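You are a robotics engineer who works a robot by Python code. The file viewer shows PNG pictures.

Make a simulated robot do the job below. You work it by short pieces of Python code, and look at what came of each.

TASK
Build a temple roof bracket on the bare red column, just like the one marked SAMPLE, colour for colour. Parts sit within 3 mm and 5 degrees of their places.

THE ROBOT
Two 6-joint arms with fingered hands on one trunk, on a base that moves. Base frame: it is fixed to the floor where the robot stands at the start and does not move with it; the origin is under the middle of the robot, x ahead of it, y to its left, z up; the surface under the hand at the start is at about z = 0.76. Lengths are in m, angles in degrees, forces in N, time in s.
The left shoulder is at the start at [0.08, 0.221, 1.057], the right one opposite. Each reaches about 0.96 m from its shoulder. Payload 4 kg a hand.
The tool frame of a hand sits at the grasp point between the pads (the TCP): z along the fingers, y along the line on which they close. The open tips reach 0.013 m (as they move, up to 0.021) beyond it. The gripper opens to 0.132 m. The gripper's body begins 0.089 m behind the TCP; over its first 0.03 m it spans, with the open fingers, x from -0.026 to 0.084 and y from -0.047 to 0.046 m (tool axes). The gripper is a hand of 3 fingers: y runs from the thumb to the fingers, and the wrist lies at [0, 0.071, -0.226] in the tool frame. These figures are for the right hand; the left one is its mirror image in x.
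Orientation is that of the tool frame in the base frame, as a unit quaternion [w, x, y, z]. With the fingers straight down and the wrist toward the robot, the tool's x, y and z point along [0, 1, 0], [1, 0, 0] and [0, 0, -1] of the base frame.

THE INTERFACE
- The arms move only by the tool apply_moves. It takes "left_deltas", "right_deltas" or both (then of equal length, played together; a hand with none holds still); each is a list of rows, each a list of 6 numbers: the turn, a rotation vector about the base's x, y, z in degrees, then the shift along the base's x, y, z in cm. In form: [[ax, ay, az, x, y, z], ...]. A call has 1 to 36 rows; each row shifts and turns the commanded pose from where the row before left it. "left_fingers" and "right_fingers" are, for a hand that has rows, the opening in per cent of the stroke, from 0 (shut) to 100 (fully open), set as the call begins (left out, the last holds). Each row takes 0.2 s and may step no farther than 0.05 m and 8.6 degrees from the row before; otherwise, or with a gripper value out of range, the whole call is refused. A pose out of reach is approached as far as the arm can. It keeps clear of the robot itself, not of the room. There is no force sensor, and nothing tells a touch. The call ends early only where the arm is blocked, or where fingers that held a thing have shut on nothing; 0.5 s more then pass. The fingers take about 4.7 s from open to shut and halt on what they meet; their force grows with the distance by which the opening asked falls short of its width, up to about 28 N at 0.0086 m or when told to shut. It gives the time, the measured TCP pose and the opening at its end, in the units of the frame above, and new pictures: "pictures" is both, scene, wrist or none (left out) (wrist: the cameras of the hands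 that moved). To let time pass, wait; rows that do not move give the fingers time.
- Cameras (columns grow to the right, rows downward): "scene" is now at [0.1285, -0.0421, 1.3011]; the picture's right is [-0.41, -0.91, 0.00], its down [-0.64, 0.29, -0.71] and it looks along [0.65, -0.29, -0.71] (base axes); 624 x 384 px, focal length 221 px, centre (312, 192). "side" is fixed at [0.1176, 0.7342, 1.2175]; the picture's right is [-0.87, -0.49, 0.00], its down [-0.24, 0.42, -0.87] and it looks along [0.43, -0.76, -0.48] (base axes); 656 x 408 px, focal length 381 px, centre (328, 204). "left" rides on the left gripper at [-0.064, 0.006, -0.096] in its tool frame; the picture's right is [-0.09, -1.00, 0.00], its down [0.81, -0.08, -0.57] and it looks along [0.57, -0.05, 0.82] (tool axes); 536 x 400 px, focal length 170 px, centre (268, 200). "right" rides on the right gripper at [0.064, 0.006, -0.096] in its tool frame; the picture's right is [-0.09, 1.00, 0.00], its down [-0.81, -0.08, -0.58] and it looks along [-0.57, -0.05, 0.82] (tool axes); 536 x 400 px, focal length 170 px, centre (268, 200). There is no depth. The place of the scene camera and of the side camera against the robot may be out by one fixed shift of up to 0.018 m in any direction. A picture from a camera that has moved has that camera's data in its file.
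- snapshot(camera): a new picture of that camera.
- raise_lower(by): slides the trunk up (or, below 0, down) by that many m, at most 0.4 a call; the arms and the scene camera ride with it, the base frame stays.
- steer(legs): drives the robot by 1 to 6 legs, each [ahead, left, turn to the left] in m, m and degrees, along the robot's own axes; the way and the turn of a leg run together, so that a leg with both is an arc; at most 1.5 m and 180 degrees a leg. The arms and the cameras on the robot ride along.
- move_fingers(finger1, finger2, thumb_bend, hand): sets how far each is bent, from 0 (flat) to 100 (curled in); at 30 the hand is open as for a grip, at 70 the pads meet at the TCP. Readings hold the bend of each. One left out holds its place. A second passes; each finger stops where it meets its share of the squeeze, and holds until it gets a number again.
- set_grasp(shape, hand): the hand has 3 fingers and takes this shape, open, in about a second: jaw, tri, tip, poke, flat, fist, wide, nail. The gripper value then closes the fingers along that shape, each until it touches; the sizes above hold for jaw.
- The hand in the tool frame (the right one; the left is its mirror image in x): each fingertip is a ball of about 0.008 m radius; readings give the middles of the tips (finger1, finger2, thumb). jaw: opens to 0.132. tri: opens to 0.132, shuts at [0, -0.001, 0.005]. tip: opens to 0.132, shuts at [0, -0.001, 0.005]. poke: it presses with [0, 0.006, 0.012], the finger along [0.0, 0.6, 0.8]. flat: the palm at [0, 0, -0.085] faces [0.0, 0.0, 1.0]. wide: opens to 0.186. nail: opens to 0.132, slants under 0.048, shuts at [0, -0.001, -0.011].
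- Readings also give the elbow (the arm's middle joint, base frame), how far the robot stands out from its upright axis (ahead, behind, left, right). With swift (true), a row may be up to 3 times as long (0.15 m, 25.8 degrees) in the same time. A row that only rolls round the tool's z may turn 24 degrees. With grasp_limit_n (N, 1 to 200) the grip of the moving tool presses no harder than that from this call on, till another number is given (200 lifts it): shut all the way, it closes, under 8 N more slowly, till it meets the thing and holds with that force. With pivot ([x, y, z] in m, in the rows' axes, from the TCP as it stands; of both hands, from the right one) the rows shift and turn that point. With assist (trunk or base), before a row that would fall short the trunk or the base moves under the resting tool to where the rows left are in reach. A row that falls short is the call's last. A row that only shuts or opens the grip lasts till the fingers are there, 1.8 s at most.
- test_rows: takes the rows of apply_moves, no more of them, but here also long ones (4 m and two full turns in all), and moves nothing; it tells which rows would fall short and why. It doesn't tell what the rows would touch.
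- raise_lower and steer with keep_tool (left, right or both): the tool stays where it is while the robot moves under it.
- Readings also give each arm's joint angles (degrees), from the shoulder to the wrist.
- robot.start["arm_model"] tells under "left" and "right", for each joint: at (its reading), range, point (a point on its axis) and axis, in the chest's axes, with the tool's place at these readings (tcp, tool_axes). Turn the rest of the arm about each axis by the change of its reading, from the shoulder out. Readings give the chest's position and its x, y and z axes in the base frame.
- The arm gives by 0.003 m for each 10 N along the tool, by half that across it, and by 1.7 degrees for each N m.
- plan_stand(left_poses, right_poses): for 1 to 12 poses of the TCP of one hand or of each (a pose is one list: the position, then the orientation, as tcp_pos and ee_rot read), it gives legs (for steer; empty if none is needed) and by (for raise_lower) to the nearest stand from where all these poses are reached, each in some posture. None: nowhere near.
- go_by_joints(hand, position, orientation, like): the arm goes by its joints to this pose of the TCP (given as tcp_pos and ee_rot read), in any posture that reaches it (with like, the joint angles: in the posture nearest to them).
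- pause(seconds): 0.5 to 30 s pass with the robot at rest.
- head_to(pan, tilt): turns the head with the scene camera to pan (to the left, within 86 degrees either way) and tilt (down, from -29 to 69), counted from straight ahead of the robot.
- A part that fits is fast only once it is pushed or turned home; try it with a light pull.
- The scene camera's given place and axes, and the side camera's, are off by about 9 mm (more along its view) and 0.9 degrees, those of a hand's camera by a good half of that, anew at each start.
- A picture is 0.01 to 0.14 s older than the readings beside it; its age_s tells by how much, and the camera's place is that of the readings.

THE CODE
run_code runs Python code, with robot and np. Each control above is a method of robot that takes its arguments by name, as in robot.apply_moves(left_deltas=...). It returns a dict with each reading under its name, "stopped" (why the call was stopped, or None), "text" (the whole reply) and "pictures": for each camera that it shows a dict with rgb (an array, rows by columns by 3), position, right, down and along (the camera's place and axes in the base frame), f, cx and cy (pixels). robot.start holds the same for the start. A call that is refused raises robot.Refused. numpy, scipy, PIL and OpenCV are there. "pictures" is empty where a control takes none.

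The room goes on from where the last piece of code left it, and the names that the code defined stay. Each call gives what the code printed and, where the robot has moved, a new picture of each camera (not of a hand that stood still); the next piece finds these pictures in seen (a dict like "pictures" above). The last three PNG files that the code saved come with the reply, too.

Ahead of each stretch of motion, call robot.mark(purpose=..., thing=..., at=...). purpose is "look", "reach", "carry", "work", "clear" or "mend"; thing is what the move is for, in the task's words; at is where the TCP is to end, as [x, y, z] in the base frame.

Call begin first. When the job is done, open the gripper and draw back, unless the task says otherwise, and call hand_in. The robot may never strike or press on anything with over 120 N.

Request:
begin()

```text
The code runs in /workdir/runs/start0.
t: 0.0
left_tcp_pos: [0.6895, 0.4434, 0.5112]
left_ee_rot: [0.103, 0.685, 0.685, 0.224]
left_opening: 0.132
left_shape: jaw
left_bend: [30.0, 30.0, 30.0]
left_fingertips: [[-0.012, 0.0739, 0.0054], [0.0118, 0.0744, 0.0056], [-0.0005, -0.075, 0.004]]
left_joint angles: [17.8, 36.6, 0.0, 54.0, -12.5, -100.3, -15.6]
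left_elbow: [0.3229, 0.2961, 0.7776]
right_tcp_pos: [0.2464, -0.2347, 1.1126]
right_ee_rot: [0.0, 0.707, 0.707, 0.0]
right_opening: 0.1319
right_shape: jaw
right_bend: [30.0, 30.0, 30.0]
right_fingertips: [[0.0113, 0.0736, 0.0044], [-0.0121, 0.074, 0.0054], [0.0006, -0.0755, 0.004]]
right_joint angles: [3.5, 79.5, 0.0, 131.3, 2.4, 109.3, -1.9]
right_elbow: [0.4558, -0.2454, 1.026]
trunk travel left (down, up): [-0.309, 0.531]
robot x, y, heading: [0.0036, -0.0004, 0.1]
stands out: [0.769, 0.29, 0.465, 0.296]
chest position: [0.0032, 0.0003, 1.0561]
chest axes: [[1.0, 0.0, -0.0032], [0.0, 1.0, -0.0004], [0.0032, 0.0004, 1.0]]
head pan, tilt: [-24.3, 44.7]
at 0 s; pictures: scene, right, left, side
```

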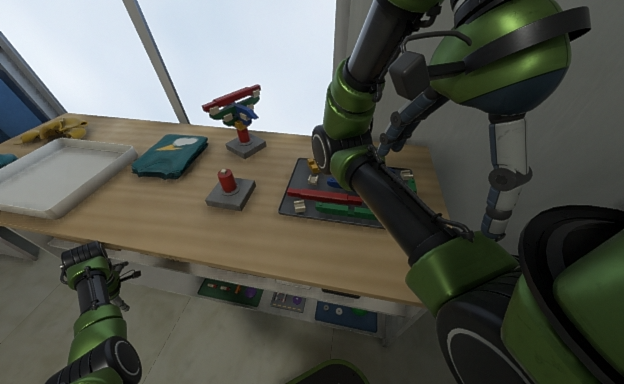

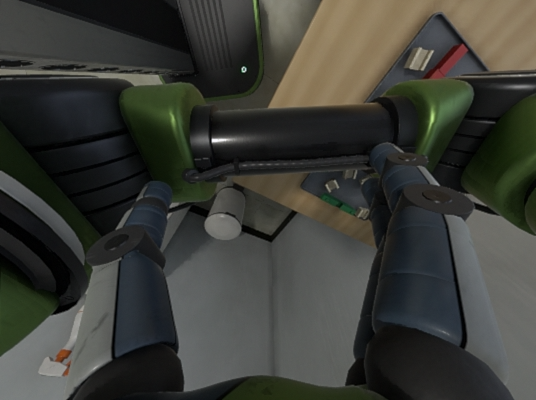

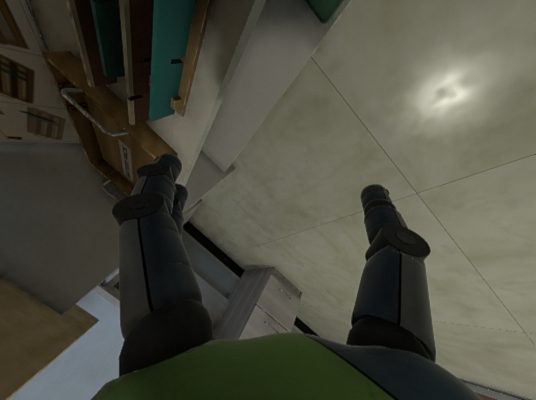

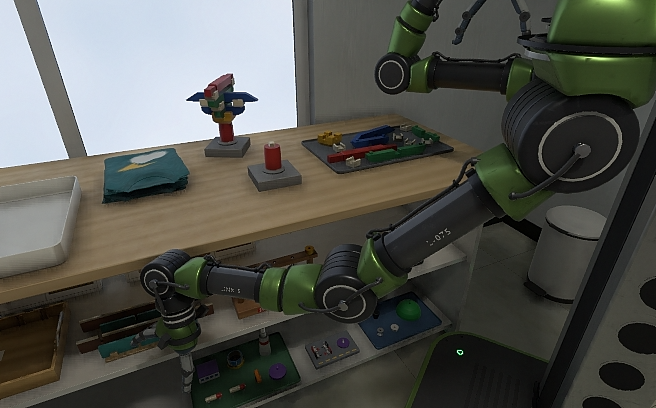

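```python
from PIL import Image
import cv2, json
print(robot.start.keys())
P=robot.start['pictures']
for k,v in P.items():
    print(k,{a:(b if a!='rgb' else b.shape) for a,b in v.items()})
def crop(p,box,s,name):
    im=Image.fromarray(np.asarray(p['rgb'] if isinstance(p,dict) else p).astype(np.uint8)).crop(box)
    im=im.resize((im.width*s,im.height*s),Image.BICUBIC); im.save(name)
crop(P['scene'],(180,70,440,240),5,'a.png')
crop(P['side'],(170,60,320,200),7,'b.png')
crop(P['side'],(290,105,470,185),7,'c.png')
print(json.dumps(robot.start['arm_model']))
```

```text
dict_keys(['stopped', 'text', 't', 'left_tcp_pos', 'left_ee_rot', 'left_opening', 'left_shape', 'left_bend', 'left_fingertips', 'left_joint angles', 'left_elbow', 'right_tcp_pos', 'right_ee_rot', 'right_opening', 'right_shape', 'right_bend', 'right_fingertips', 'right_joint angles', 'right_elbow', 'trunk travel left (down, up)', 'robot x, y, heading', 'stands out', 'chest position', 'chest axes', 'head pan, tilt', 'pictures', 'arm_model'])
scene {'position': array([ 0.1285, -0.0421,  1.3011]), 'right': array([-0.4117, -0.9113,  0.0017]), 'down': array([-0.6433,  0.2894, -0.7088]), 'along': array([ 0.6454, -0.2929, -0.7054]), 'f': 221.3, 'cx': 312.0, 'cy': 192.0, 'age_s': 0.033, 'rgb': (384, 624, 3)}
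right {'position': array([ 0.2523, -0.1709,  1.2085]), 'right': array([ 0.9956, -0.0934, -0.0028]), 'down': array([-0.0747, -0.8143,  0.5756]), 'along': array([-0.0561, -0.5729, -0.8178]), 'f': 170.0, 'cx': 268.0, 'cy': 200.0, 'age_s': 0.02, 'rgb': (400, 536, 3)}
left {'position': array([0.6528, 0.3646, 0.5886]), 'right': array([-0.8847, -0.0517, -0.4633]), 'down': array([-0.3583,  0.7112,  0.6048]), 'along': array([ 0.2983,  0.701 , -0.6478]), 'f': 170.0, 'cx': 268.0, 'cy': 200.0, 'age_s': 0.028, 'rgb': (400, 536, 3)}
side {'position': array([0.1176, 0.7342, 1.2175]), 'right': array([-0.8692, -0.4945,  0.    ]), 'down': array([-0.2396,  0.4211, -0.8748]), 'along': array([ 0.4326, -0.7603, -0.4845]), 'f': 381.3, 'cx': 328.0, 'cy': 204.0, 'age_s': 0.037, 'rgb': (408, 656, 3)}
{"left": {"at": [17.78, 36.57, 0.0, 54.03, -12.5, -100.33, -15.63], "range": [[-107.0, 107.0], [-66.0, 124.0], [0.0, 0.0], [2.0, 147.0], [-164.0, 164.0], [-115.0, 115.0], [-172.0, 172.0]], "point": [[0.0763, 0.2204, 0.1041], [0.0766, 0.2204, 0.0005], [0.1407, 0.2409, -0.0897], [0.3193, 0.298, -0.2773], [0.424, 0.3316, -0.3137], [0.6454, 0.4026, -0.3106], [0.6298, 0.4132, -0.378]], "axis": [[-0.0032, -0.0004, 1.0], [0.3054, -0.9522, 0.0006], [0.0, 0.0, 0.0], [0.3054, -0.9522, 0.0006], [-0.9521, -0.3054, -0.0136], [0.301, -0.9289, -0.2159], [0.2231, -0.1515, 0.9629]], "slides": [false, false, false, false, false, false, false], "tcp": [0.6852, 0.4425, -0.5402], "tool_axes": [[-0.0401, 0.9856, 0.1644], [0.8895, -0.0397, 0.4552], [0.4551, 0.1644, -0.8751]]}, "right": {"at": [3.52, 79.53, 0.0, 131.3, 2.39, 109.33, -1.91], "range": [[-107.0, 107.0], [-66.0, 124.0], [0.0, 0.0], [2.0, 147.0], [-164.0, 164.0], [-115.0, 115.0], [-172.0, 172.0]], "point": [[0.0763, -0.2213, 0.1039], [0.0766, -0.2213, 0.0003], [0.1871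, -0.228, -0.0198], [0.4516, -0.2443, -0.0293], [0.4278, -0.2429, 0.084], [0.3082, -0.2357, 0.2833], [0.2635, -0.2357, 0.2295]], "axis": [[0.0032, 0.0004, -1.0], [-0.0614, -0.9981, -0.0006], [0.0, 0.0, 0.0], [-0.0614, -0.9981, -0.0006], [-0.5143, 0.0311, 0.857], [-0.0257, -0.9995, 0.0209], [-0.6387, 0.0003, -0.7695]], "slides": [false, false, false, false, false, false, false], "tcp": [0.2387, -0.2356, 0.0574], "tool_axes": [[0.0, 1.0, 0.0004], [1.0, 0.0, 0.0053], [0.0053, 0.0004, -1.0]]}}
at 0 s; pictures: a.png, b.png, c.png
```

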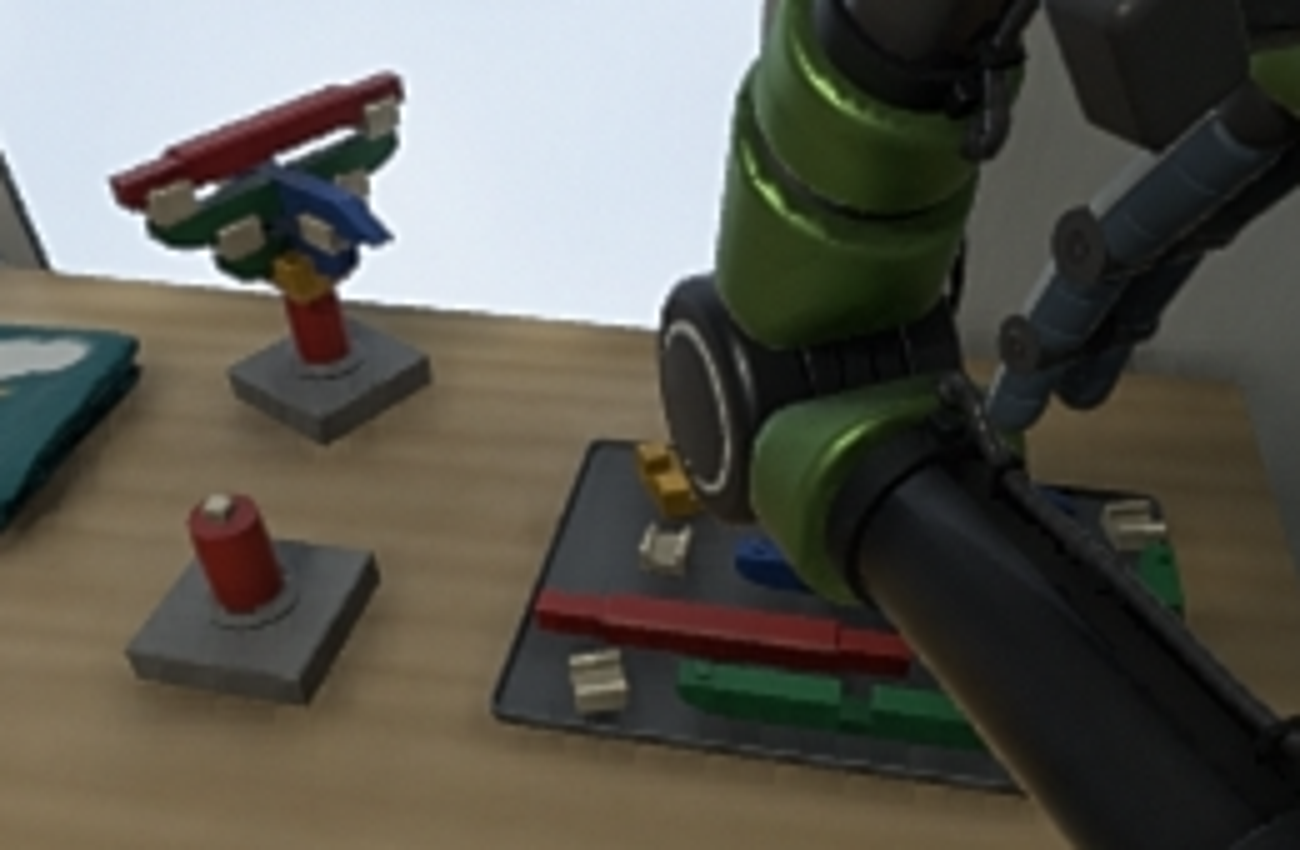

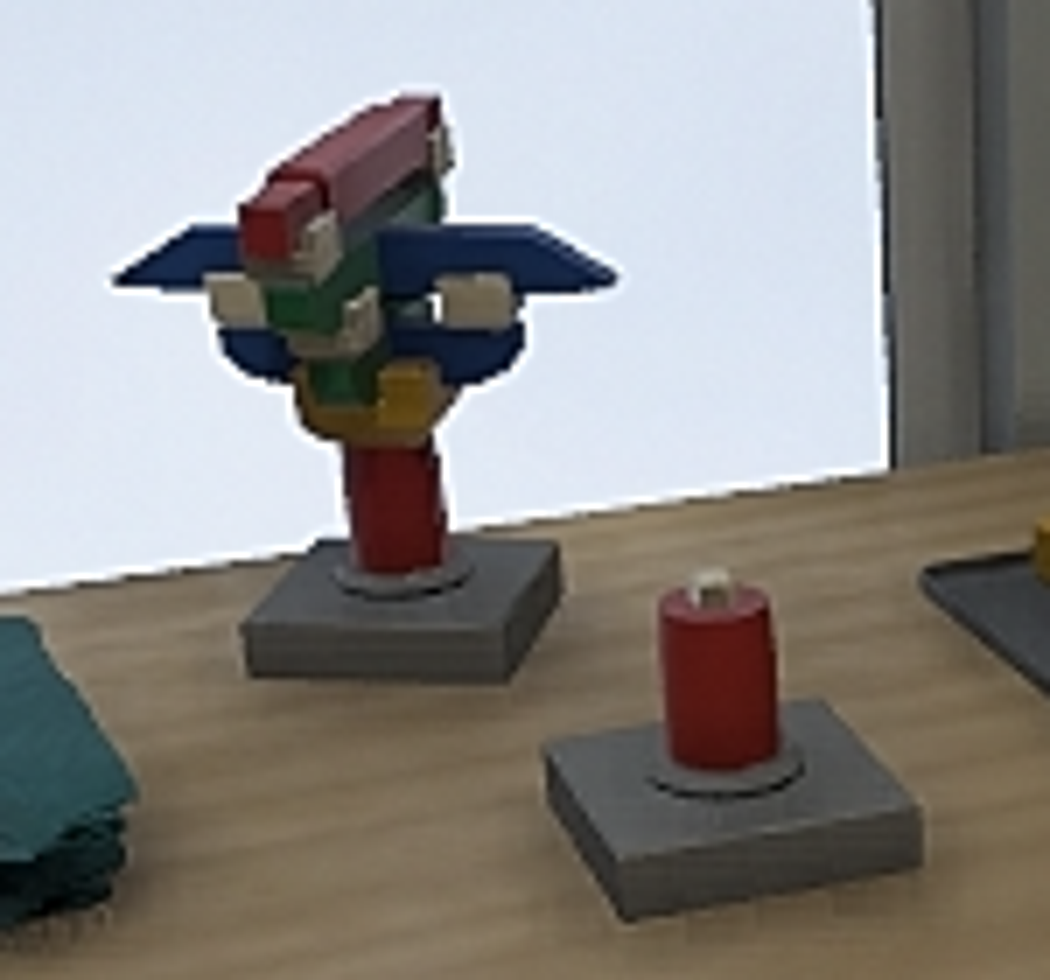

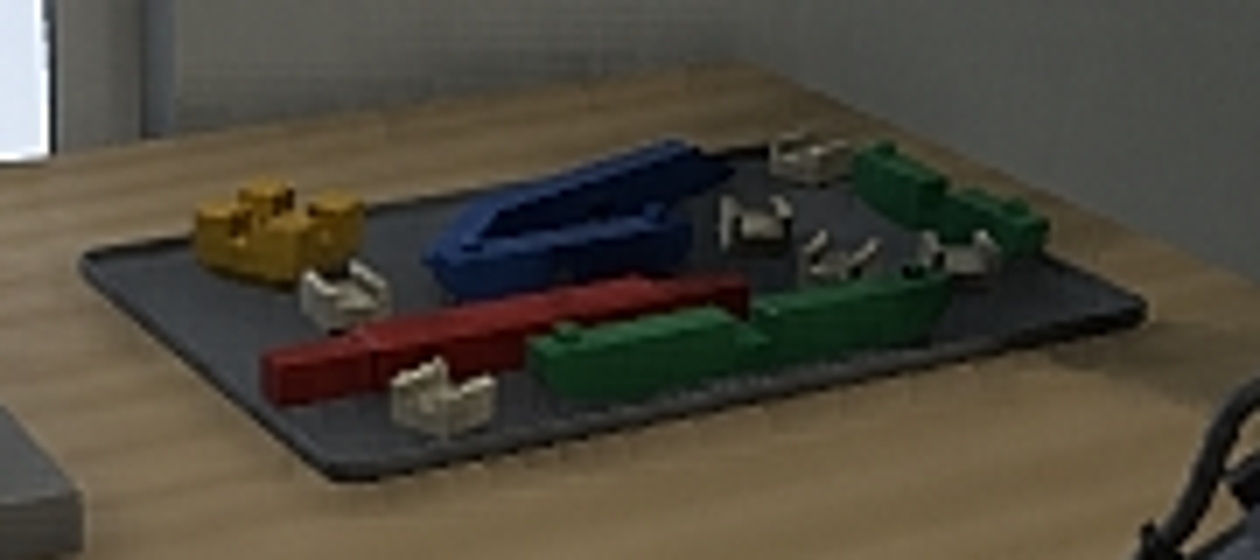

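```python
from scipy.spatial.transform import Rotation as Rot
np.set_printoptions(precision=4,suppress=True,linewidth=160)
def ray(c,u,v):
    d=np.array(c['along'])+(u-c['cx'])/c['f']*np.array(c['right'])+(v-c['cy'])/c['f']*np.array(c['down'])
    return np.array(c['position']),d/np.linalg.norm(d)
def onz(c,u,v,z):
    o,d=ray(c,u,v); return o+d*(z-o[2])/d[2]
def proj(c,X):
    d=np.atleast_2d(X)-np.array(c['position'])
    z=d@np.array(c['along'])
    return np.stack([c['cx']+c['f']*(d@np.array(c['right']))/z,c['cy']+c['f']*(d@np.array(c['down']))/z],-1)
def tri(*obs):
    A=np.zeros((3,3));b=np.zeros(3)
    for c,u,v in obs:
        o,d=ray(c,u,v);M=np.eye(3)-np.outer(d,d);A+=M;b+=M@o
    X=np.linalg.solve(A,b)
    return X,[np.round(proj(c,X)[0]-[u,v],1) for c,u,v in obs]
S=P['scene'];D=P['side']
sa=lambda x,y:(S,180+x/5,70+y/5)
sb=lambda x,y:(D,170+x/7,60+y/7)
sc=lambda x,y:(D,290+x/7,105+y/7)
print('peg',tri(sa(218,502),sb(710,575)))
print('base corners',tri(sa(127,652),sb(620,862)),tri(sa(305,675),sb(922,812)),tri(sa(374,549),sb(826,702)))
print('sample base',tri(sa(230,372),sb(243,625)),tri(sa(323,418),sb(508,628)),tri(sa(429,356),sb(558,540)))
print('tray',tri(sa(494,712),sc(340,475)),tri(sa(592,441),sc(82,258)))
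print('red top',tri(sa(113,180),sb(262,205)),tri(sa(397,75),sb(420,97)))
for n,uv in dict(a=(0,209),b=(420,301),c=(428,146),d=(68,114)).items(): print('table',onz(S,*uv,0.76))
for n,uv in dict(yel=(280,240),w1=(345,300),w2=(442,400),w3=(757,225),w4=(838,265),w5=(958,255),w6=(808,160),red1=(275,370),red2=(740,290),g1=(540,360),g2=(940,285),gs1=(870,165),gs2=(1035,230),b1=(450,265),b2=(680,230),bl=(730,165)).items(): print(n,onz(*sc(*uv),0.775))
```

```text
peg (array([ 0.7111, -0.0134,  0.8774]), [array([-0.2, -0.4]), array([0.3, 0.4])])
base corners (array([0.6972, 0.0668, 0.7955]), [array([-0.3, -0.7]), array([0.6, 0.8])]) (array([ 0.6326, -0.0308,  0.7925]), [array([-0.1, -0.2]), array([0.1, 0.2])]) (array([ 0.7241, -0.0977,  0.7957]), [array([0.1, 0.2]), array([-0.2, -0.2])])
sample base (array([ 0.9961, -0.0429,  0.7941]), [array([-0.2, -0.4]), array([0.3, 0.5])]) (array([ 0.8946, -0.099 ,  0.7949]), [array([0., 0.]), array([-0.1, -0. ])]) (array([ 0.9498, -0.1999,  0.7947]), [array([-0.1, -0.2]), array([0.1, 0.2])])
tray (array([ 0.5738, -0.1306,  0.7744]), [array([-0.3, -0.6]), array([0.5, 0.5])]) (array([ 0.8016, -0.2883,  0.7779]), [array([0. , 0.1]), array([-0.1, -0.1])])
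red top (array([ 0.9121, -0.01  ,  0.9929]), [array([0.1, 0.3]), array([-0.2, -0.3])]) (array([ 1.0315, -0.2275,  0.9886]), [array([0.1, 0.4]), array([-0.2, -0.4])])
table [0.9636 0.6778 0.76  ]
table [ 0.194  -0.3477  0.76  ]
table [ 0.6756 -0.8489  0.76  ]
table [1.6971 0.6793 0.76  ]
yel [ 0.7348 -0.3645  0.775 ]
w1 [ 0.6677 -0.307   0.775 ]
w2 [ 0.575  -0.2216  0.775 ]
w3 [ 0.5382 -0.5021  0.775 ]
w4 [ 0.4836 -0.4662  0.775 ]
w5 [ 0.4376 -0.5086  0.775 ]
w6 [ 0.5517 -0.6153  0.775 ]
red1 [ 0.6536 -0.2158  0.775 ]
red2 [ 0.5124 -0.4105  0.775 ]
g1 [ 0.5576 -0.2839  0.775 ]
g2 [ 0.4326 -0.4636  0.775 ]
gs1 [ 0.5201 -0.6234  0.775 ]
gs2 [ 0.4151 -0.5635  0.775 ]
b1 [ 0.6461 -0.3738  0.775 ]
b2 [ 0.5689 -0.476   0.775 ]
bl [ 0.5849 -0.5865  0.775 ]
at 0 s; pictures: none, as the robot has not moved
```

```python
from scipy.optimize import least_squares
AM=robot.start['arm_model']
def fk(q,hand='right',full=False):
    m=AM[hand];R=np.eye(3);t=np.zeros(3);pts=[]
    for i in range(7):
        a=np.array(m['axis'][i]);p=np.array(m['point'][i])
        pts.append(R@p+t)
        if np.linalg.norm(a)<.5: continue
        Ri=Rot.from_rotvec(a/np.linalg.norm(a)*np.radians(q[i]-m['at'][i])).as_matrix()
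        t=R@(p-Ri@p)+t;R=R@Ri
    out=(R@np.array(m['tcp'])+t,R@np.array(m['tool_axes']).T)
    return out+(pts,) if full else out
def q2R(q): return Rot.from_quat([q[1],q[2],q[3],q[0]]).as_matrix()
def R2q(R):
    q=Rot.from_matrix(R).as_quat();return [q[3],q[0],q[1],q[2]]
def Rdown(yaw):
    # yaw = heading of tool x (camera side)
    a=np.radians(yaw);x=np.array([np.cos(a),np.sin(a),0]);z=np.array([0,0,-1.]);return np.stack([x,np.cross(z,x),z],1)
idx=[0,1,3,4,5,6]
def ik(p,R,q0,chest,hand='right'):
    rg=np.array(AM[hand]['range'])[idx]
    def f(x):
        q=np.zeros(7);q[idx]=x;pp,RR=fk(q,hand)
        return np.r_[(pp+chest-p)*1000,Rot.from_matrix(RR@R.T).as_rotvec()*200]
    s=least_squares(f,np.clip(np.array(q0,float)[idx],rg[:,0]+.1,rg[:,1]-.1),bounds=(rg[:,0],rg[:,1]),max_nfev=60)
    q=np.zeros(7);q[idx]=s.x;return q,np.linalg.norm(s.fun)
ch0=np.array(robot.start['chest position'])
for up in (0.1,0.2,0.3):
  for name,p in dict(col=[.711,-.013,.89],top=[.711,-.013,1.03],yel=[.735,-.36,.78],near=[.44,-.5,.78]).items():
    s=''
    for yaw in range(-180,180,30):
        ok=''
        for q0 in ([0,50,0,60,0,-60,170],[0,50,0,60,0,-60,-170],[0,50,0,60,150,60,0],[0,50,0,60,-150,60,0]):
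            q,e=ik(np.array(p),Rdown(yaw),q0,ch0+[0,0,up]); ok+='1' if e<1 else '.'
        s+=f' {yaw}:{ok}'
    print(up,name,s)
```

```text
0.1 col  -180:.... -150:.11. -120:.11. -90:.1.. -60:1... -30:1..1 0:1..1 30:.... 60:.... 90:.... 120:.... 150:....
0.1 top  -180:.... -150:.... -120:.11. -90:.1.. -60:1... -30:1..1 0:1..1 30:.... 60:.... 90:.... 120:.... 150:....
0.1 yel  -180:.11. -150:.11. -120:.1.. -90:1... -60:1..1 -30:1..1 0:11.1 30:.... 60:.... 90:.... 120:.... 150:.11.
0.1 near  -180:.11. -150:.11. -120:.... -90:1..1 -60:1..1 -30:.... 0:.... 30:.... 60:.... 90:.... 120:.... 150:....
0.2 col  -180:.11. -150:.11. -120:.11. -90:.1.. -60:1... -30:1..1 0:1..1 30:1..1 60:.... 90:.... 120:.... 150:....
0.2 top  -180:.... -150:.11. -120:.11. -90:.1.. -60:1... -30:1..1 0:1..1 30:.... 60:.... 90:.... 120:.... 150:....
0.2 yel  -180:.11. -150:.11. -120:.1.. -90:1... -60:1..1 -30:1..1 0:.... 30:.... 60:.... 90:.... 120:.... 150:....
0.2 near  -180:.11. -150:.11. -120:1... -90:1..1 -60:1..1 -30:.... 0:.... 30:.... 60:.... 90:.... 120:.... 150:.11.
0.3 col  -180:.... -150:.11. -120:.11. -90:.1.. -60:1... -30:1..1 0:1..1 30:.... 60:.... 90:.... 120:.... 150:....
0.3 top  -180:.... -150:.11. -120:.11. -90:.1.. -60:1... -30:1..1 0:1..1 30:1..1 60:1..1 90:.... 120:.... 150:....
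0.3 yel  -180:.... -150:.11. -120:.11. -90:1... -60:1..1 -30:.... 0:.... 30:.... 60:.... 90:.... 120:.... 150:....
0.3 near  -180:.11. -150:.11. -120:1... -90:1..1 -60:1..1 -30:11.1 0:.... 30:.... 60:.... 90:.... 120:111. 150:111.
at 0 s; pictures: none, as the robot has not moved
```

```python
def gam(a,g=0.6): return (255*(np.asarray(a,float)/255).clip(0,1)**g).astype(np.uint8)
crop(gam(S['rgb']),(0,190,260,330),5,'a.png')
crop(gam(D['rgb']),(0,210,330,408),4,'b.png')
crop(gam(P['left']['rgb']),(0,0,340,260),4,'c.png')
```

```text
at 0 s; pictures: a.png, b.png, c.png
```

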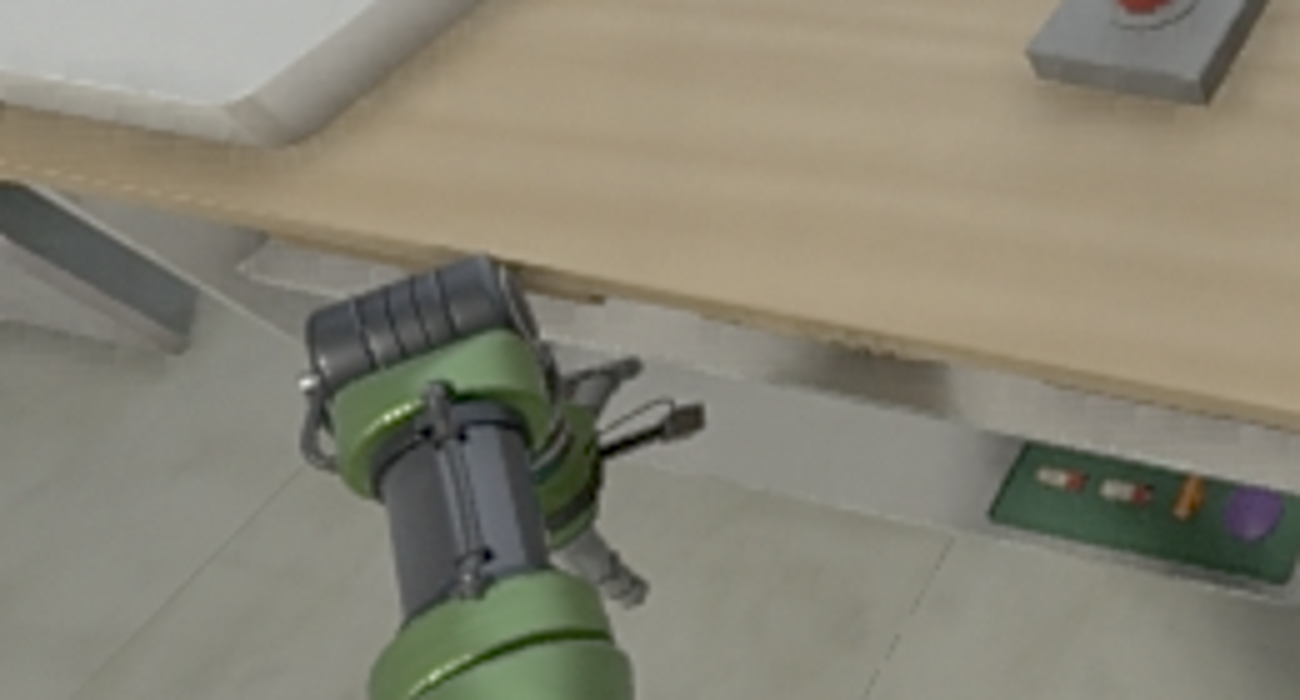

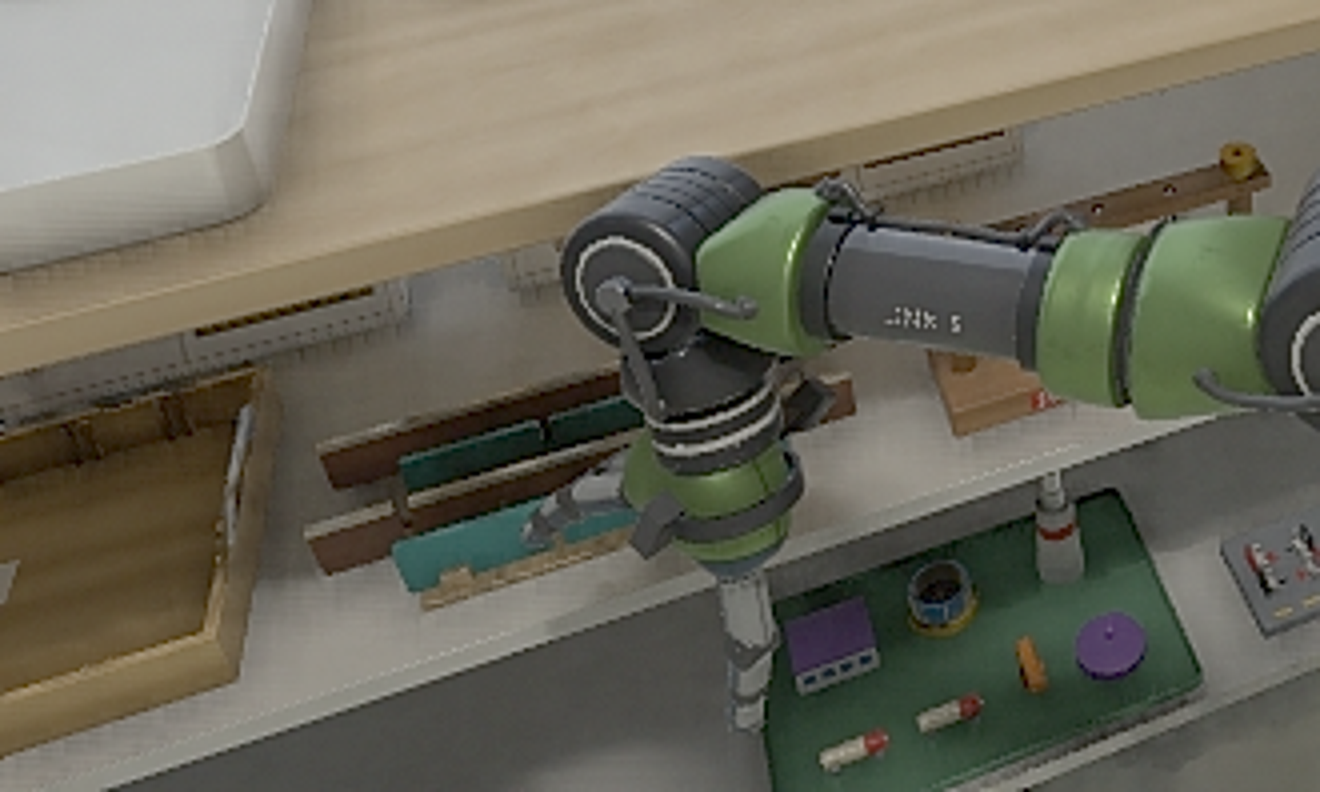

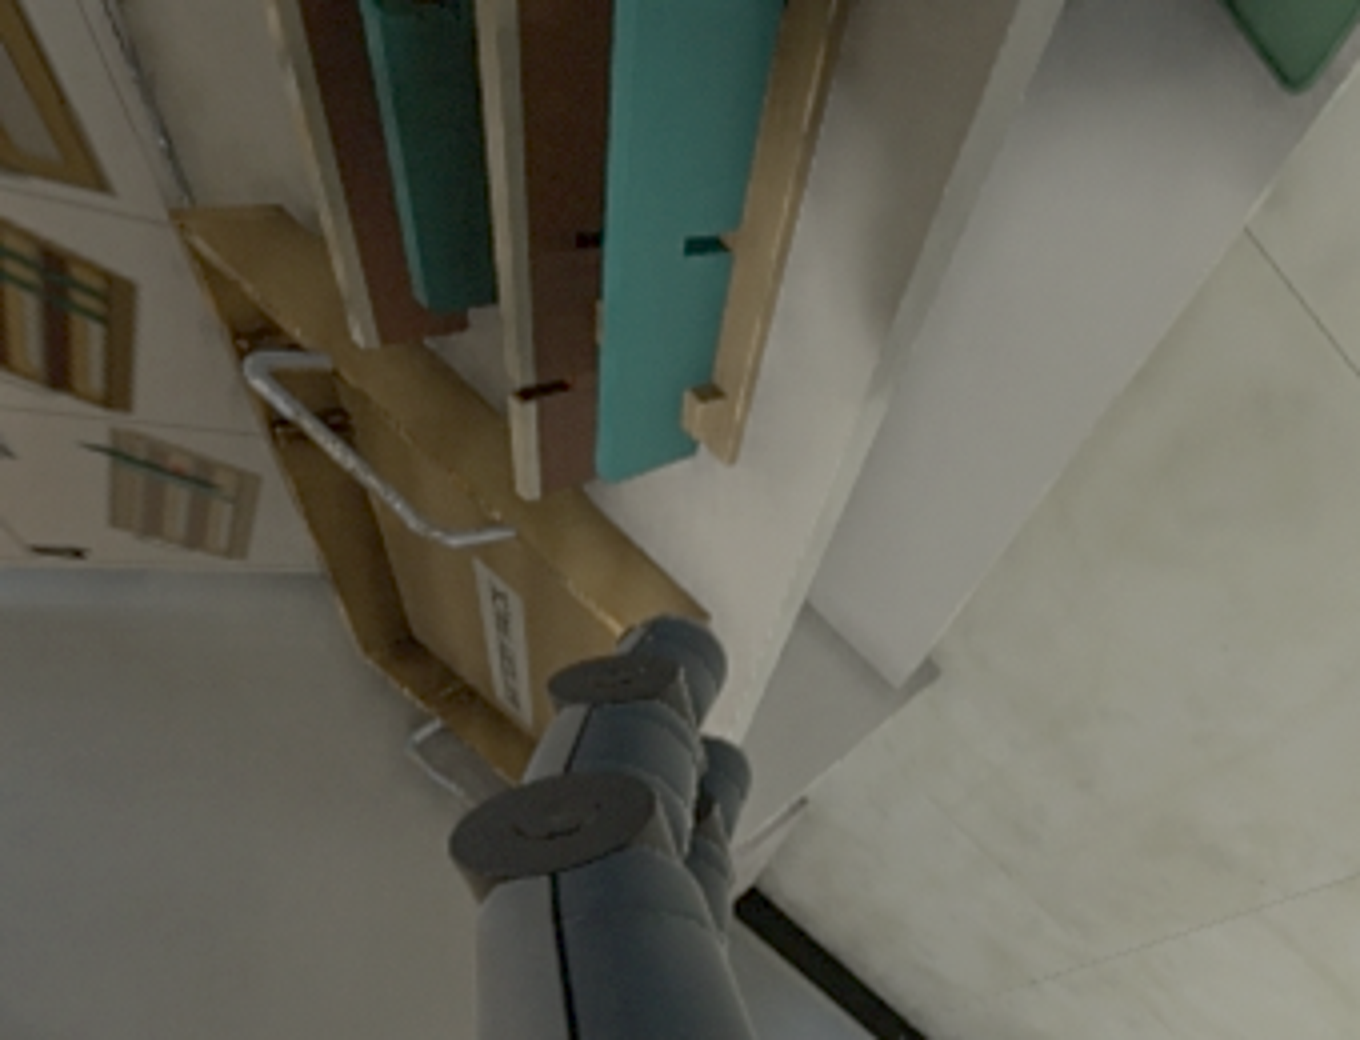

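```python
Xc,e=tri((S,137,273.6),(D,202.5,311));print(Xc,e)
Xf,e=tri((S,630/5,190+368/5),(D,538/4,210+535/4));print(Xf,e)
Xt,e=tri((S,632/5,190+590/5),(D,745/4,210+715/4));print(Xt,e)
RL=q2R(robot.start['left_ee_rot']);pL=np.array(robot.start['left_tcp_pos'])
print('tips',[pL+RL@np.array(t) for t in robot.start['left_fingertips']],'cam in tool',RL.T@(Xc-pL))
for z in (0.755,0.76,0.77):
    a=onz(S,600/5,190+275/5,z);b=onz(S,1300/5,190+410/5,z);c=onz(D,0,210+342/4,z);d=onz(D,330,210+18/4,z)
    t=(a-b)/np.linalg.norm(a-b);n=np.array([t[1],-t[0],0]);print(z,n,[round(n@x,4) for x in (a,b,c,d,Xc,Xf)])
```

```text
[0.6529 0.3386 0.6137] [array([-0.3, -0.7]), array([0.9, 0.9])]
[0.7849 0.4303 0.5256] [array([-0.7, -1.4]), array([1.9, 1.8])]
[0.6303 0.4332 0.4817] [array([-0.4, -1.2]), array([1.6, 1.4])]
tips [array([0.7584, 0.4295, 0.5376]), array([0.758 , 0.453 , 0.5416]), array([0.6243, 0.4465, 0.474 ])] cam in tool [-0.0848  0.0174 -0.1238]
0.755 [ 0.8166 -0.5772  0.    ] [np.float64(0.357), np.float64(0.357), np.float64(0.3728), np.float64(0.3796), np.float64(0.3377), np.float64(0.3926)]
0.76 [ 0.8166 -0.5772  0.    ] [np.float64(0.3549), np.float64(0.3549), np.float64(0.3652), np.float64(0.3719), np.float64(0.3377), np.float64(0.3926)]
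0.77 [ 0.8166 -0.5772  0.    ] [np.float64(0.3507), np.float64(0.3507), np.float64(0.3501), np.float64(0.3566), np.float64(0.3377), np.float64(0.3926)]
at 0 s; pictures: none, as the robot has not moved
```

```python
ST={'r':robot.start}
def upd(r,quiet=False):
    ST['r']=r
    if not quiet or r['stopped']: print('t',r['t'],'stopped',r['stopped'],'tcp',r['right_tcp_pos'],'rot',r['right_ee_rot'],'open',r['right_opening'],'q',r['right_joint angles'],'chest',r['chest position'])
    return r
def cur(h='right'):
    r=ST['r'];return np.array(r[h+'_tcp_pos'],float),q2R(r[h+'_ee_rot'])
nT=np.array([0.8166,-0.5772,0]);tT=np.array([0.5772,0.8166,0])
d=-nT*0.11
w=np.array([.15,.35,.35,.15])
rows=[[0,0,0,*(d*100*k)] for k in w]
print(robot.test_rows(left_deltas=rows)['text'])
robot.mark(purpose='clear',thing='table edge',at=list(pL+d))
r=upd(robot.apply_moves(left_deltas=rows));print(r['text'])
if not r['stopped']:
    robot.mark(purpose='reach',thing='bracket parts on the tray',at=[0.246,-0.235,1.29])
    r=upd(robot.raise_lower(by=0.18));print(r['text'])
```

```text
every row is in reach
left fingertips at the last pose, as now bent (base frame): [[0.667, 0.492, 0.539], [0.666, 0.516, 0.543], [0.533, 0.51, 0.475]]
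t 2.2 stopped None tcp [0.2463, -0.2346, 1.1123] rot [0.0, 0.707, 0.707, -0.001] open 0.1319 q [3.5, 79.4, 0.0, 131.3, 2.4, 109.4, -1.9] chest [0.0028, 0.0005, 1.0561]
t: 2.2
left_tcp_pos: [0.5982, 0.5051, 0.5117]
left_ee_rot: [0.104, 0.686, 0.685, 0.223]
left_opening: 0.132
left_shape: jaw
left_bend: [30.0, 30.0, 30.0]
left_fingertips: [[-0.012, 0.0739, 0.0054], [0.0118, 0.0744, 0.0056], [-0.0005, -0.075, 0.004]]
left_joint angles: [27.2, 25.1, 0.0, 73.0, -14.3, -105.5, -26.8]
left_elbow: [0.2531, 0.3077, 0.731]
right_tcp_pos: [0.2463, -0.2346, 1.1123]
right_ee_rot: [0.0, 0.707, 0.707, -0.001]
right_opening: 0.1319
right_shape: jaw
right_bend: [30.0, 30.0, 30.0]
right_fingertips: [[0.0113, 0.0736, 0.0044], [-0.0121, 0.074, 0.0054], [0.0006, -0.0755, 0.004]]
right_joint angles: [3.5, 79.4, 0.0, 131.3, 2.4, 109.4, -1.9]
right_elbow: [0.4516, -0.2447, 1.0245]
left joints allow a turn about the tool's z of: [140.0, -200.0]
trunk travel left (down, up): [-0.309, 0.531]
robot x, y, heading: [0.0036, -0.0004, 0.1]
stands out: [0.679, 0.29, 0.532, 0.296]
chest position: [0.0028, 0.0005, 1.0561]
chest axes: [[1.0, 0.0, -0.0029], [0.0, 1.0, -0.0005], [0.0029, 0.0005, 1.0]]
head pan, tilt: [-24.3, 44.7]
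t 5.2 stopped None tcp [0.2473, -0.2342, 1.2918] rot [0.0, 0.707, 0.707, -0.001] open 0.1319 q [3.6, 79.5, 0.0, 131.4, 2.5, 109.3, -1.9] chest [0.0041, 0.0, 1.235]
t: 5.2
left_tcp_pos: [0.5988, 0.5056, 0.6908]
left_ee_rot: [0.104, 0.686, 0.685, 0.223]
left_opening: 0.132
left_shape: jaw
left_bend: [30.0, 30.0, 30.0]
left_fingertips: [[-0.012, 0.0739, 0.0054], [0.0118, 0.0744, 0.0056], [-0.0005, -0.075, 0.004]]
left_joint angles: [27.2, 25.0, 0.0, 73.1, -14.3, -105.6, -26.8]
left_elbow: [0.2539, 0.31, 0.9123]
right_tcp_pos: [0.2473, -0.2342, 1.2918]
right_ee_rot: [0.0, 0.707, 0.707, -0.001]
right_opening: 0.1319
right_shape: jaw
right_bend: [30.0, 30.0, 30.0]
right_fingertips: [[0.0113, 0.0736, 0.0044], [-0.0121, 0.074, 0.0054], [0.0006, -0.0755, 0.004]]
right_joint angles: [3.6, 79.5, 0.0, 131.4, 2.5, 109.3, -1.9]
right_elbow: [0.4545, -0.2459, 1.2037]
trunk travel left (down, up): [-0.489, 0.351]
robot x, y, heading: [0.0036, -0.0004, 0.1]
stands out: [0.679, 0.29, 0.532, 0.296]
chest position: [0.0041, 0.0, 1.235]
chest axes: [[1.0, 0.0, -0.003], [0.0, 1.0, -0.0005], [0.003, 0.0005, 1.0]]
head pan, tilt: [-24.3, 44.7]
at 5 s; pictures: scene, right, left, side
```

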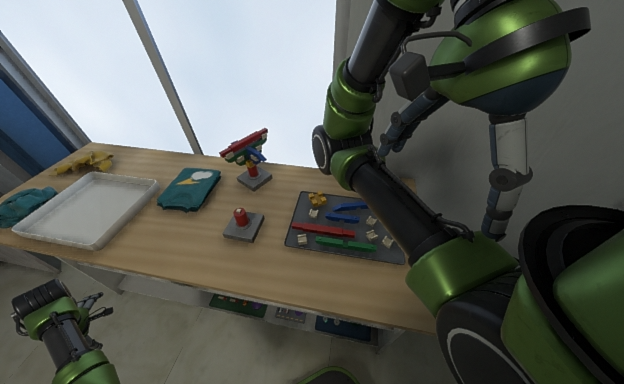

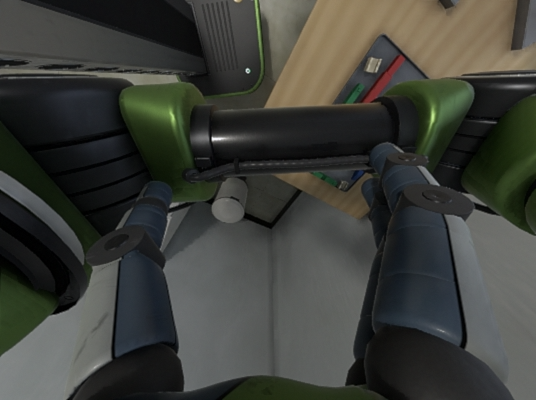

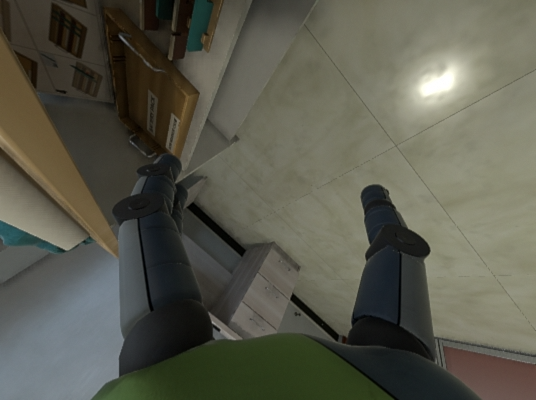

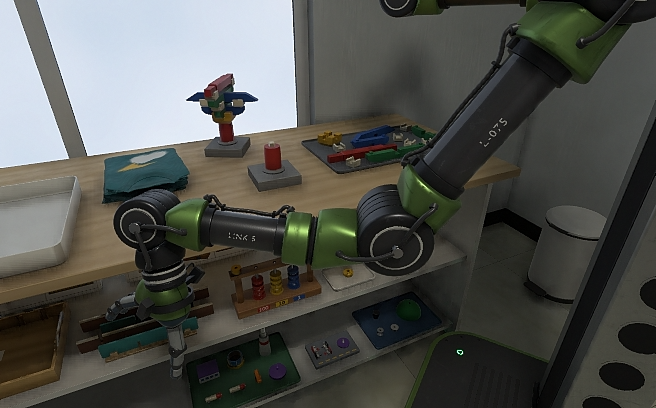

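```python
def snap(cam='right',n=4):
    ps=[robot.snapshot(camera=cam) for _ in range(n)]
    p=dict(ps[-1]['pictures'][cam]);a=np.array([x['pictures'][cam]['rgb'] for x in ps],float)
    p['rgb']=a.mean(0);p['noise']=a.std(0).mean()
    r=ps[-1] if 'right_tcp_pos' in ps[-1] else ST['r']
    p['read']={k:v for k,v in r.items() if k not in('pictures','text','arm_model')}
    return p
S1=snap('scene');print(S1['noise'],S1['read'].keys(),S1['read'].get('t'))
crop(gam(S1['rgb'],.75),(275,180,420,275),9,'a.png')
crop(gam(S1['rgb'],.75),(205,115,300,250),7,'b.png')
ch=np.array(ST['r']['chest position'])
for p,yaw in (([.53,-.47,.93],-140),([.6,-.39,.9],-135)):
  for q0 in ([0,50,0,60,0,-60,-170],[0,50,0,60,150,60,0]):
    print(ik(np.array(p),Rdown(yaw),q0,ch))
```

```text
0.602025883614343 dict_keys(['stopped', 't', 'left_tcp_pos', 'left_ee_rot', 'left_opening', 'left_shape', 'left_bend', 'left_fingertips', 'left_joint angles', 'left_elbow', 'right_tcp_pos', 'right_ee_rot', 'right_opening', 'right_shape', 'right_bend', 'right_fingertips', 'right_joint angles', 'right_elbow', 'trunk travel left (down, up)', 'robot x, y, heading', 'stands out', 'chest position', 'chest axes', 'head pan, tilt']) 5.2
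(array([  25.7371,   26.2884,    0.    ,  113.9066,  -15.7716, -102.4502, -164.495 ]), np.float64(3.9746713241060335e-13))
(array([ 25.6511,  26.2788,   0.    , 113.9055, 164.    , 102.4518,  15.5054]), np.float64(0.5947690514122321))
(array([  14.209 ,   27.4874,    0.    ,  105.1896,  -19.3973,  -96.6567, -157.839 ]), np.float64(6.272246759362083e-12))
(array([ 14.2211,  27.4766,   0.    , 105.2048, 160.6054,  96.6625,  22.1455]), np.float64(2.999966408702901e-13))
at 5 s; pictures: a.png, b.png
```

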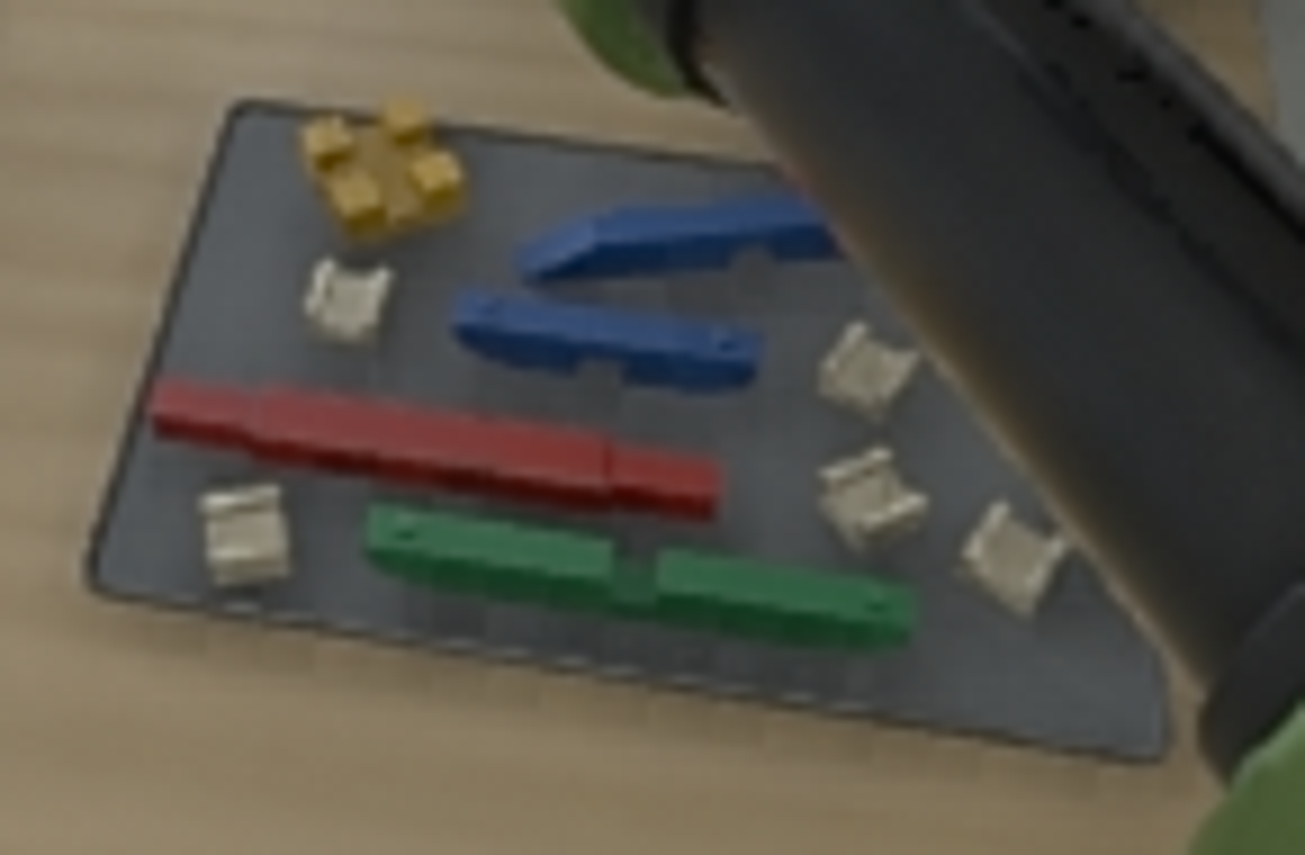

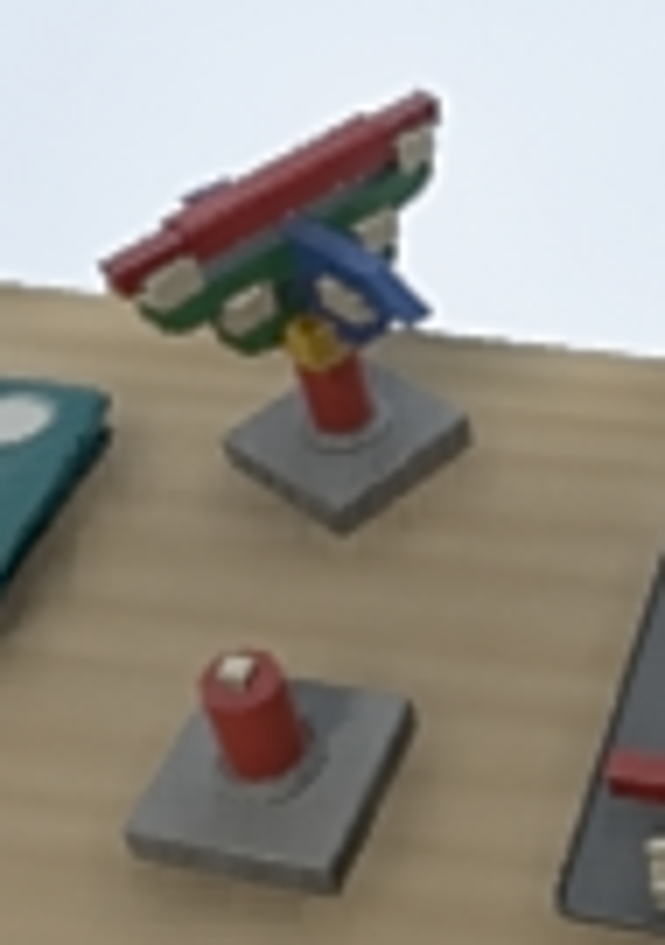

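```python
s1=lambda x,y:(S1,275+x/9,180+y/9)
def seg(a,b,z):
    A=onz(*s1(*a),z);B=onz(*s1(*b),z);d=B-A;c=(A+B)/2
    return c,round(np.degrees(np.arctan2(d[1],d[0])),1),round(np.linalg.norm(d),4),'h',round(np.degrees(np.arctan2(c[1]+.221,c[0]-.08)),1)
print('yel',seg((328,135),(403,115),.8),seg((355,188),(437,168),.8),seg((328,135),(355,188),.8))
print('red',seg((155,397),(722,472),.79));print('lg',seg((370,520),(915,605),.79));print('sb',seg((458,305),(760,345),.79));print('lb',seg((605,222),(810,203),.79))
print('w2',seg((203,500),(280,490),.79),'w1',seg((327,263),(310,308),.79),'w3',seg((860,325),(823,372),.79),'w4',seg((822,475),(887,452),.79),'w5',seg((1000,507),(968,555),.79))
q0=np.array(ST['r']['right_joint angles'])
for g in ([0,50,0,60,0,-60,-170],[0,50,0,60,150,60,0]):
    q1,e=ik(np.array([.53,-.47,.93]),Rdown(-145),g,ch);print(q1,e)
    for s in np.linspace(0,1,9):
        p,R=fk(q0+(q1-q0)*s);print(p+ch,R[:,2])
```

```text
yel (array([ 0.7352, -0.3343,  0.8   ]), np.float64(-93.8), np.float64(0.0387), 'h', np.float64(-9.8)) (array([ 0.6977, -0.3326,  0.8   ]), np.float64(-95.9), np.float64(0.0408), 'h', np.float64(-10.2)) (array([ 0.7181, -0.3137,  0.8   ]), np.float64(175.8), np.float64(0.0368), 'h', np.float64(-8.3))
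red (array([ 0.5659, -0.2874,  0.79  ]), np.float64(-123.4), np.float64(0.2412), 'h', np.float64(-7.8))
lg (array([ 0.4764, -0.3341,  0.79  ]), np.float64(-124.6), np.float64(0.2175), 'h', np.float64(-15.9))
sb (array([ 0.587 , -0.3839,  0.79  ]), np.float64(-124.0), np.float64(0.1337), 'h', np.float64(-17.8))
lb (array([ 0.6263, -0.4603,  0.79  ]), np.float64(-107.2), np.float64(0.0982), 'h', np.float64(-23.7))
w2 (array([ 0.5709, -0.2016,  0.79  ]), np.float64(-105.4), np.float64(0.0319), 'h', np.float64(2.3)) w1 (array([ 0.6605, -0.2762,  0.79  ]), np.float64(139.8), np.float64(0.0275), 'h', np.float64(-5.4)) w3 (array([ 0.5334, -0.471 ,  0.79  ]), np.float64(116.9), np.float64(0.0335), 'h', np.float64(-28.9)) w4 (array([ 0.4803, -0.4409,  0.79  ]), np.float64(-92.7), np.float64(0.0315), 'h', np.float64(-28.8)) w5 (array([ 0.4313, -0.4697,  0.79  ]), np.float64(117.0), np.float64(0.0292), 'h', np.float64(-35.3))
[  25.0379   26.6018    0.      113.3353  -19.3385 -103.2966 -160.846 ] 3.2503782066000815e-13
[ 0.2425 -0.2362  1.292 ] [ 0.0059 -0.0008 -1.    ]
[ 0.1706 -0.1965  1.3557] [-0.5555  0.3049 -0.7737]
[ 0.1828 -0.1651  1.4756] [-0.779   0.602  -0.1757]
[ 0.3004 -0.1711  1.581 ] [-0.4849  0.7386  0.4684]
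[ 0.4836 -0.2291  1.5968] [0.1764 0.6234 0.7617]
[ 0.6492 -0.325   1.4899] [0.7982 0.3169 0.5123]
[ 0.7193 -0.42    1.2916] [ 0.9923  0.0086 -0.124 ]
[ 0.6676 -0.4739  1.0792] [ 0.6516 -0.1133 -0.7501]
[ 0.53 -0.47  0.93] [ 0. -0. -1.]
[ 25.0506  26.5908   0.     113.3501 160.664  103.3021  19.1387] 3.6648782867895594e-13
[ 0.2425 -0.2362  1.292 ] [ 0.0059 -0.0008 -1.    ]
[ 0.2544 -0.3094  1.2872] [-0.1434 -0.1901 -0.9713]
[ 0.2841 -0.3795  1.2827] [-0.2236 -0.3538 -0.9082]
[ 0.3302 -0.4412  1.2675] [-0.233  -0.4739 -0.8492]
[ 0.3862 -0.4894  1.233 ] [-0.1876 -0.5342 -0.8243]
[ 0.4428 -0.5193  1.1762] [-0.1154 -0.5211 -0.8457]
[ 0.4901 -0.5269  1.1002] [-0.0469 -0.4257 -0.9037]
[ 0.5204 -0.5101  1.0139] [-0.0052 -0.2477 -0.9688]
[ 0.53 -0.47  0.93] [ 0.  0. -1.]
at 5 s; pictures: none, as the robot has not moved
```

```python
p1=np.array([.575,-.385,.90]);R1=Rdown(-165)
q1,e=ik(p1,R1,[0,50,0,60,150,60,0],ch);print(q1,e)
for s in np.linspace(0,1,6):
    p,R,pts=fk(q0+(q1-q0)*s,full=True);print(p+ch,pts[3]+ch)
V={}
if e<.5:
    robot.mark(purpose='reach',thing='yellow cap block',at=list(p1))
    r=upd(robot.go_by_joints(hand='right',position=list(p1),orientation=R2q(R1),like=list(q1)))
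    V[1]=snap();crop(gam(V[1]['rgb'],.7),(0,0,536,400),3,'a.png')
```

```text
[ 11.3597  27.6421   0.     104.9126 142.6576 108.05    43.778 ] 2.6039922946348445e-13
[ 0.2425 -0.2362  1.292 ] [ 0.4557 -0.2448  1.2055]
[ 0.2811 -0.3395  1.2883] [ 0.4434 -0.2539  1.1383]
[ 0.3676 -0.4218  1.2635] [ 0.4192 -0.2609  1.0744]
[ 0.4735 -0.4629  1.1846] [ 0.3838 -0.265   1.0156]
[ 0.5539 -0.4505  1.0518] [ 0.3386 -0.2656  0.9641]
[ 0.575 -0.385  0.9  ] [ 0.2852 -0.262   0.9214]
t 9.4 stopped None tcp [0.5757, -0.3843, 0.8992] rot [-0.002, -0.131, 0.991, -0.002] open 0.1319 q [11.4, 27.7, 0.0, 105.2, 142.6, 108.1, 43.7] chest [0.004, -0.0003, 1.235]
at 9 s; pictures: scene, right, side, a.png
```

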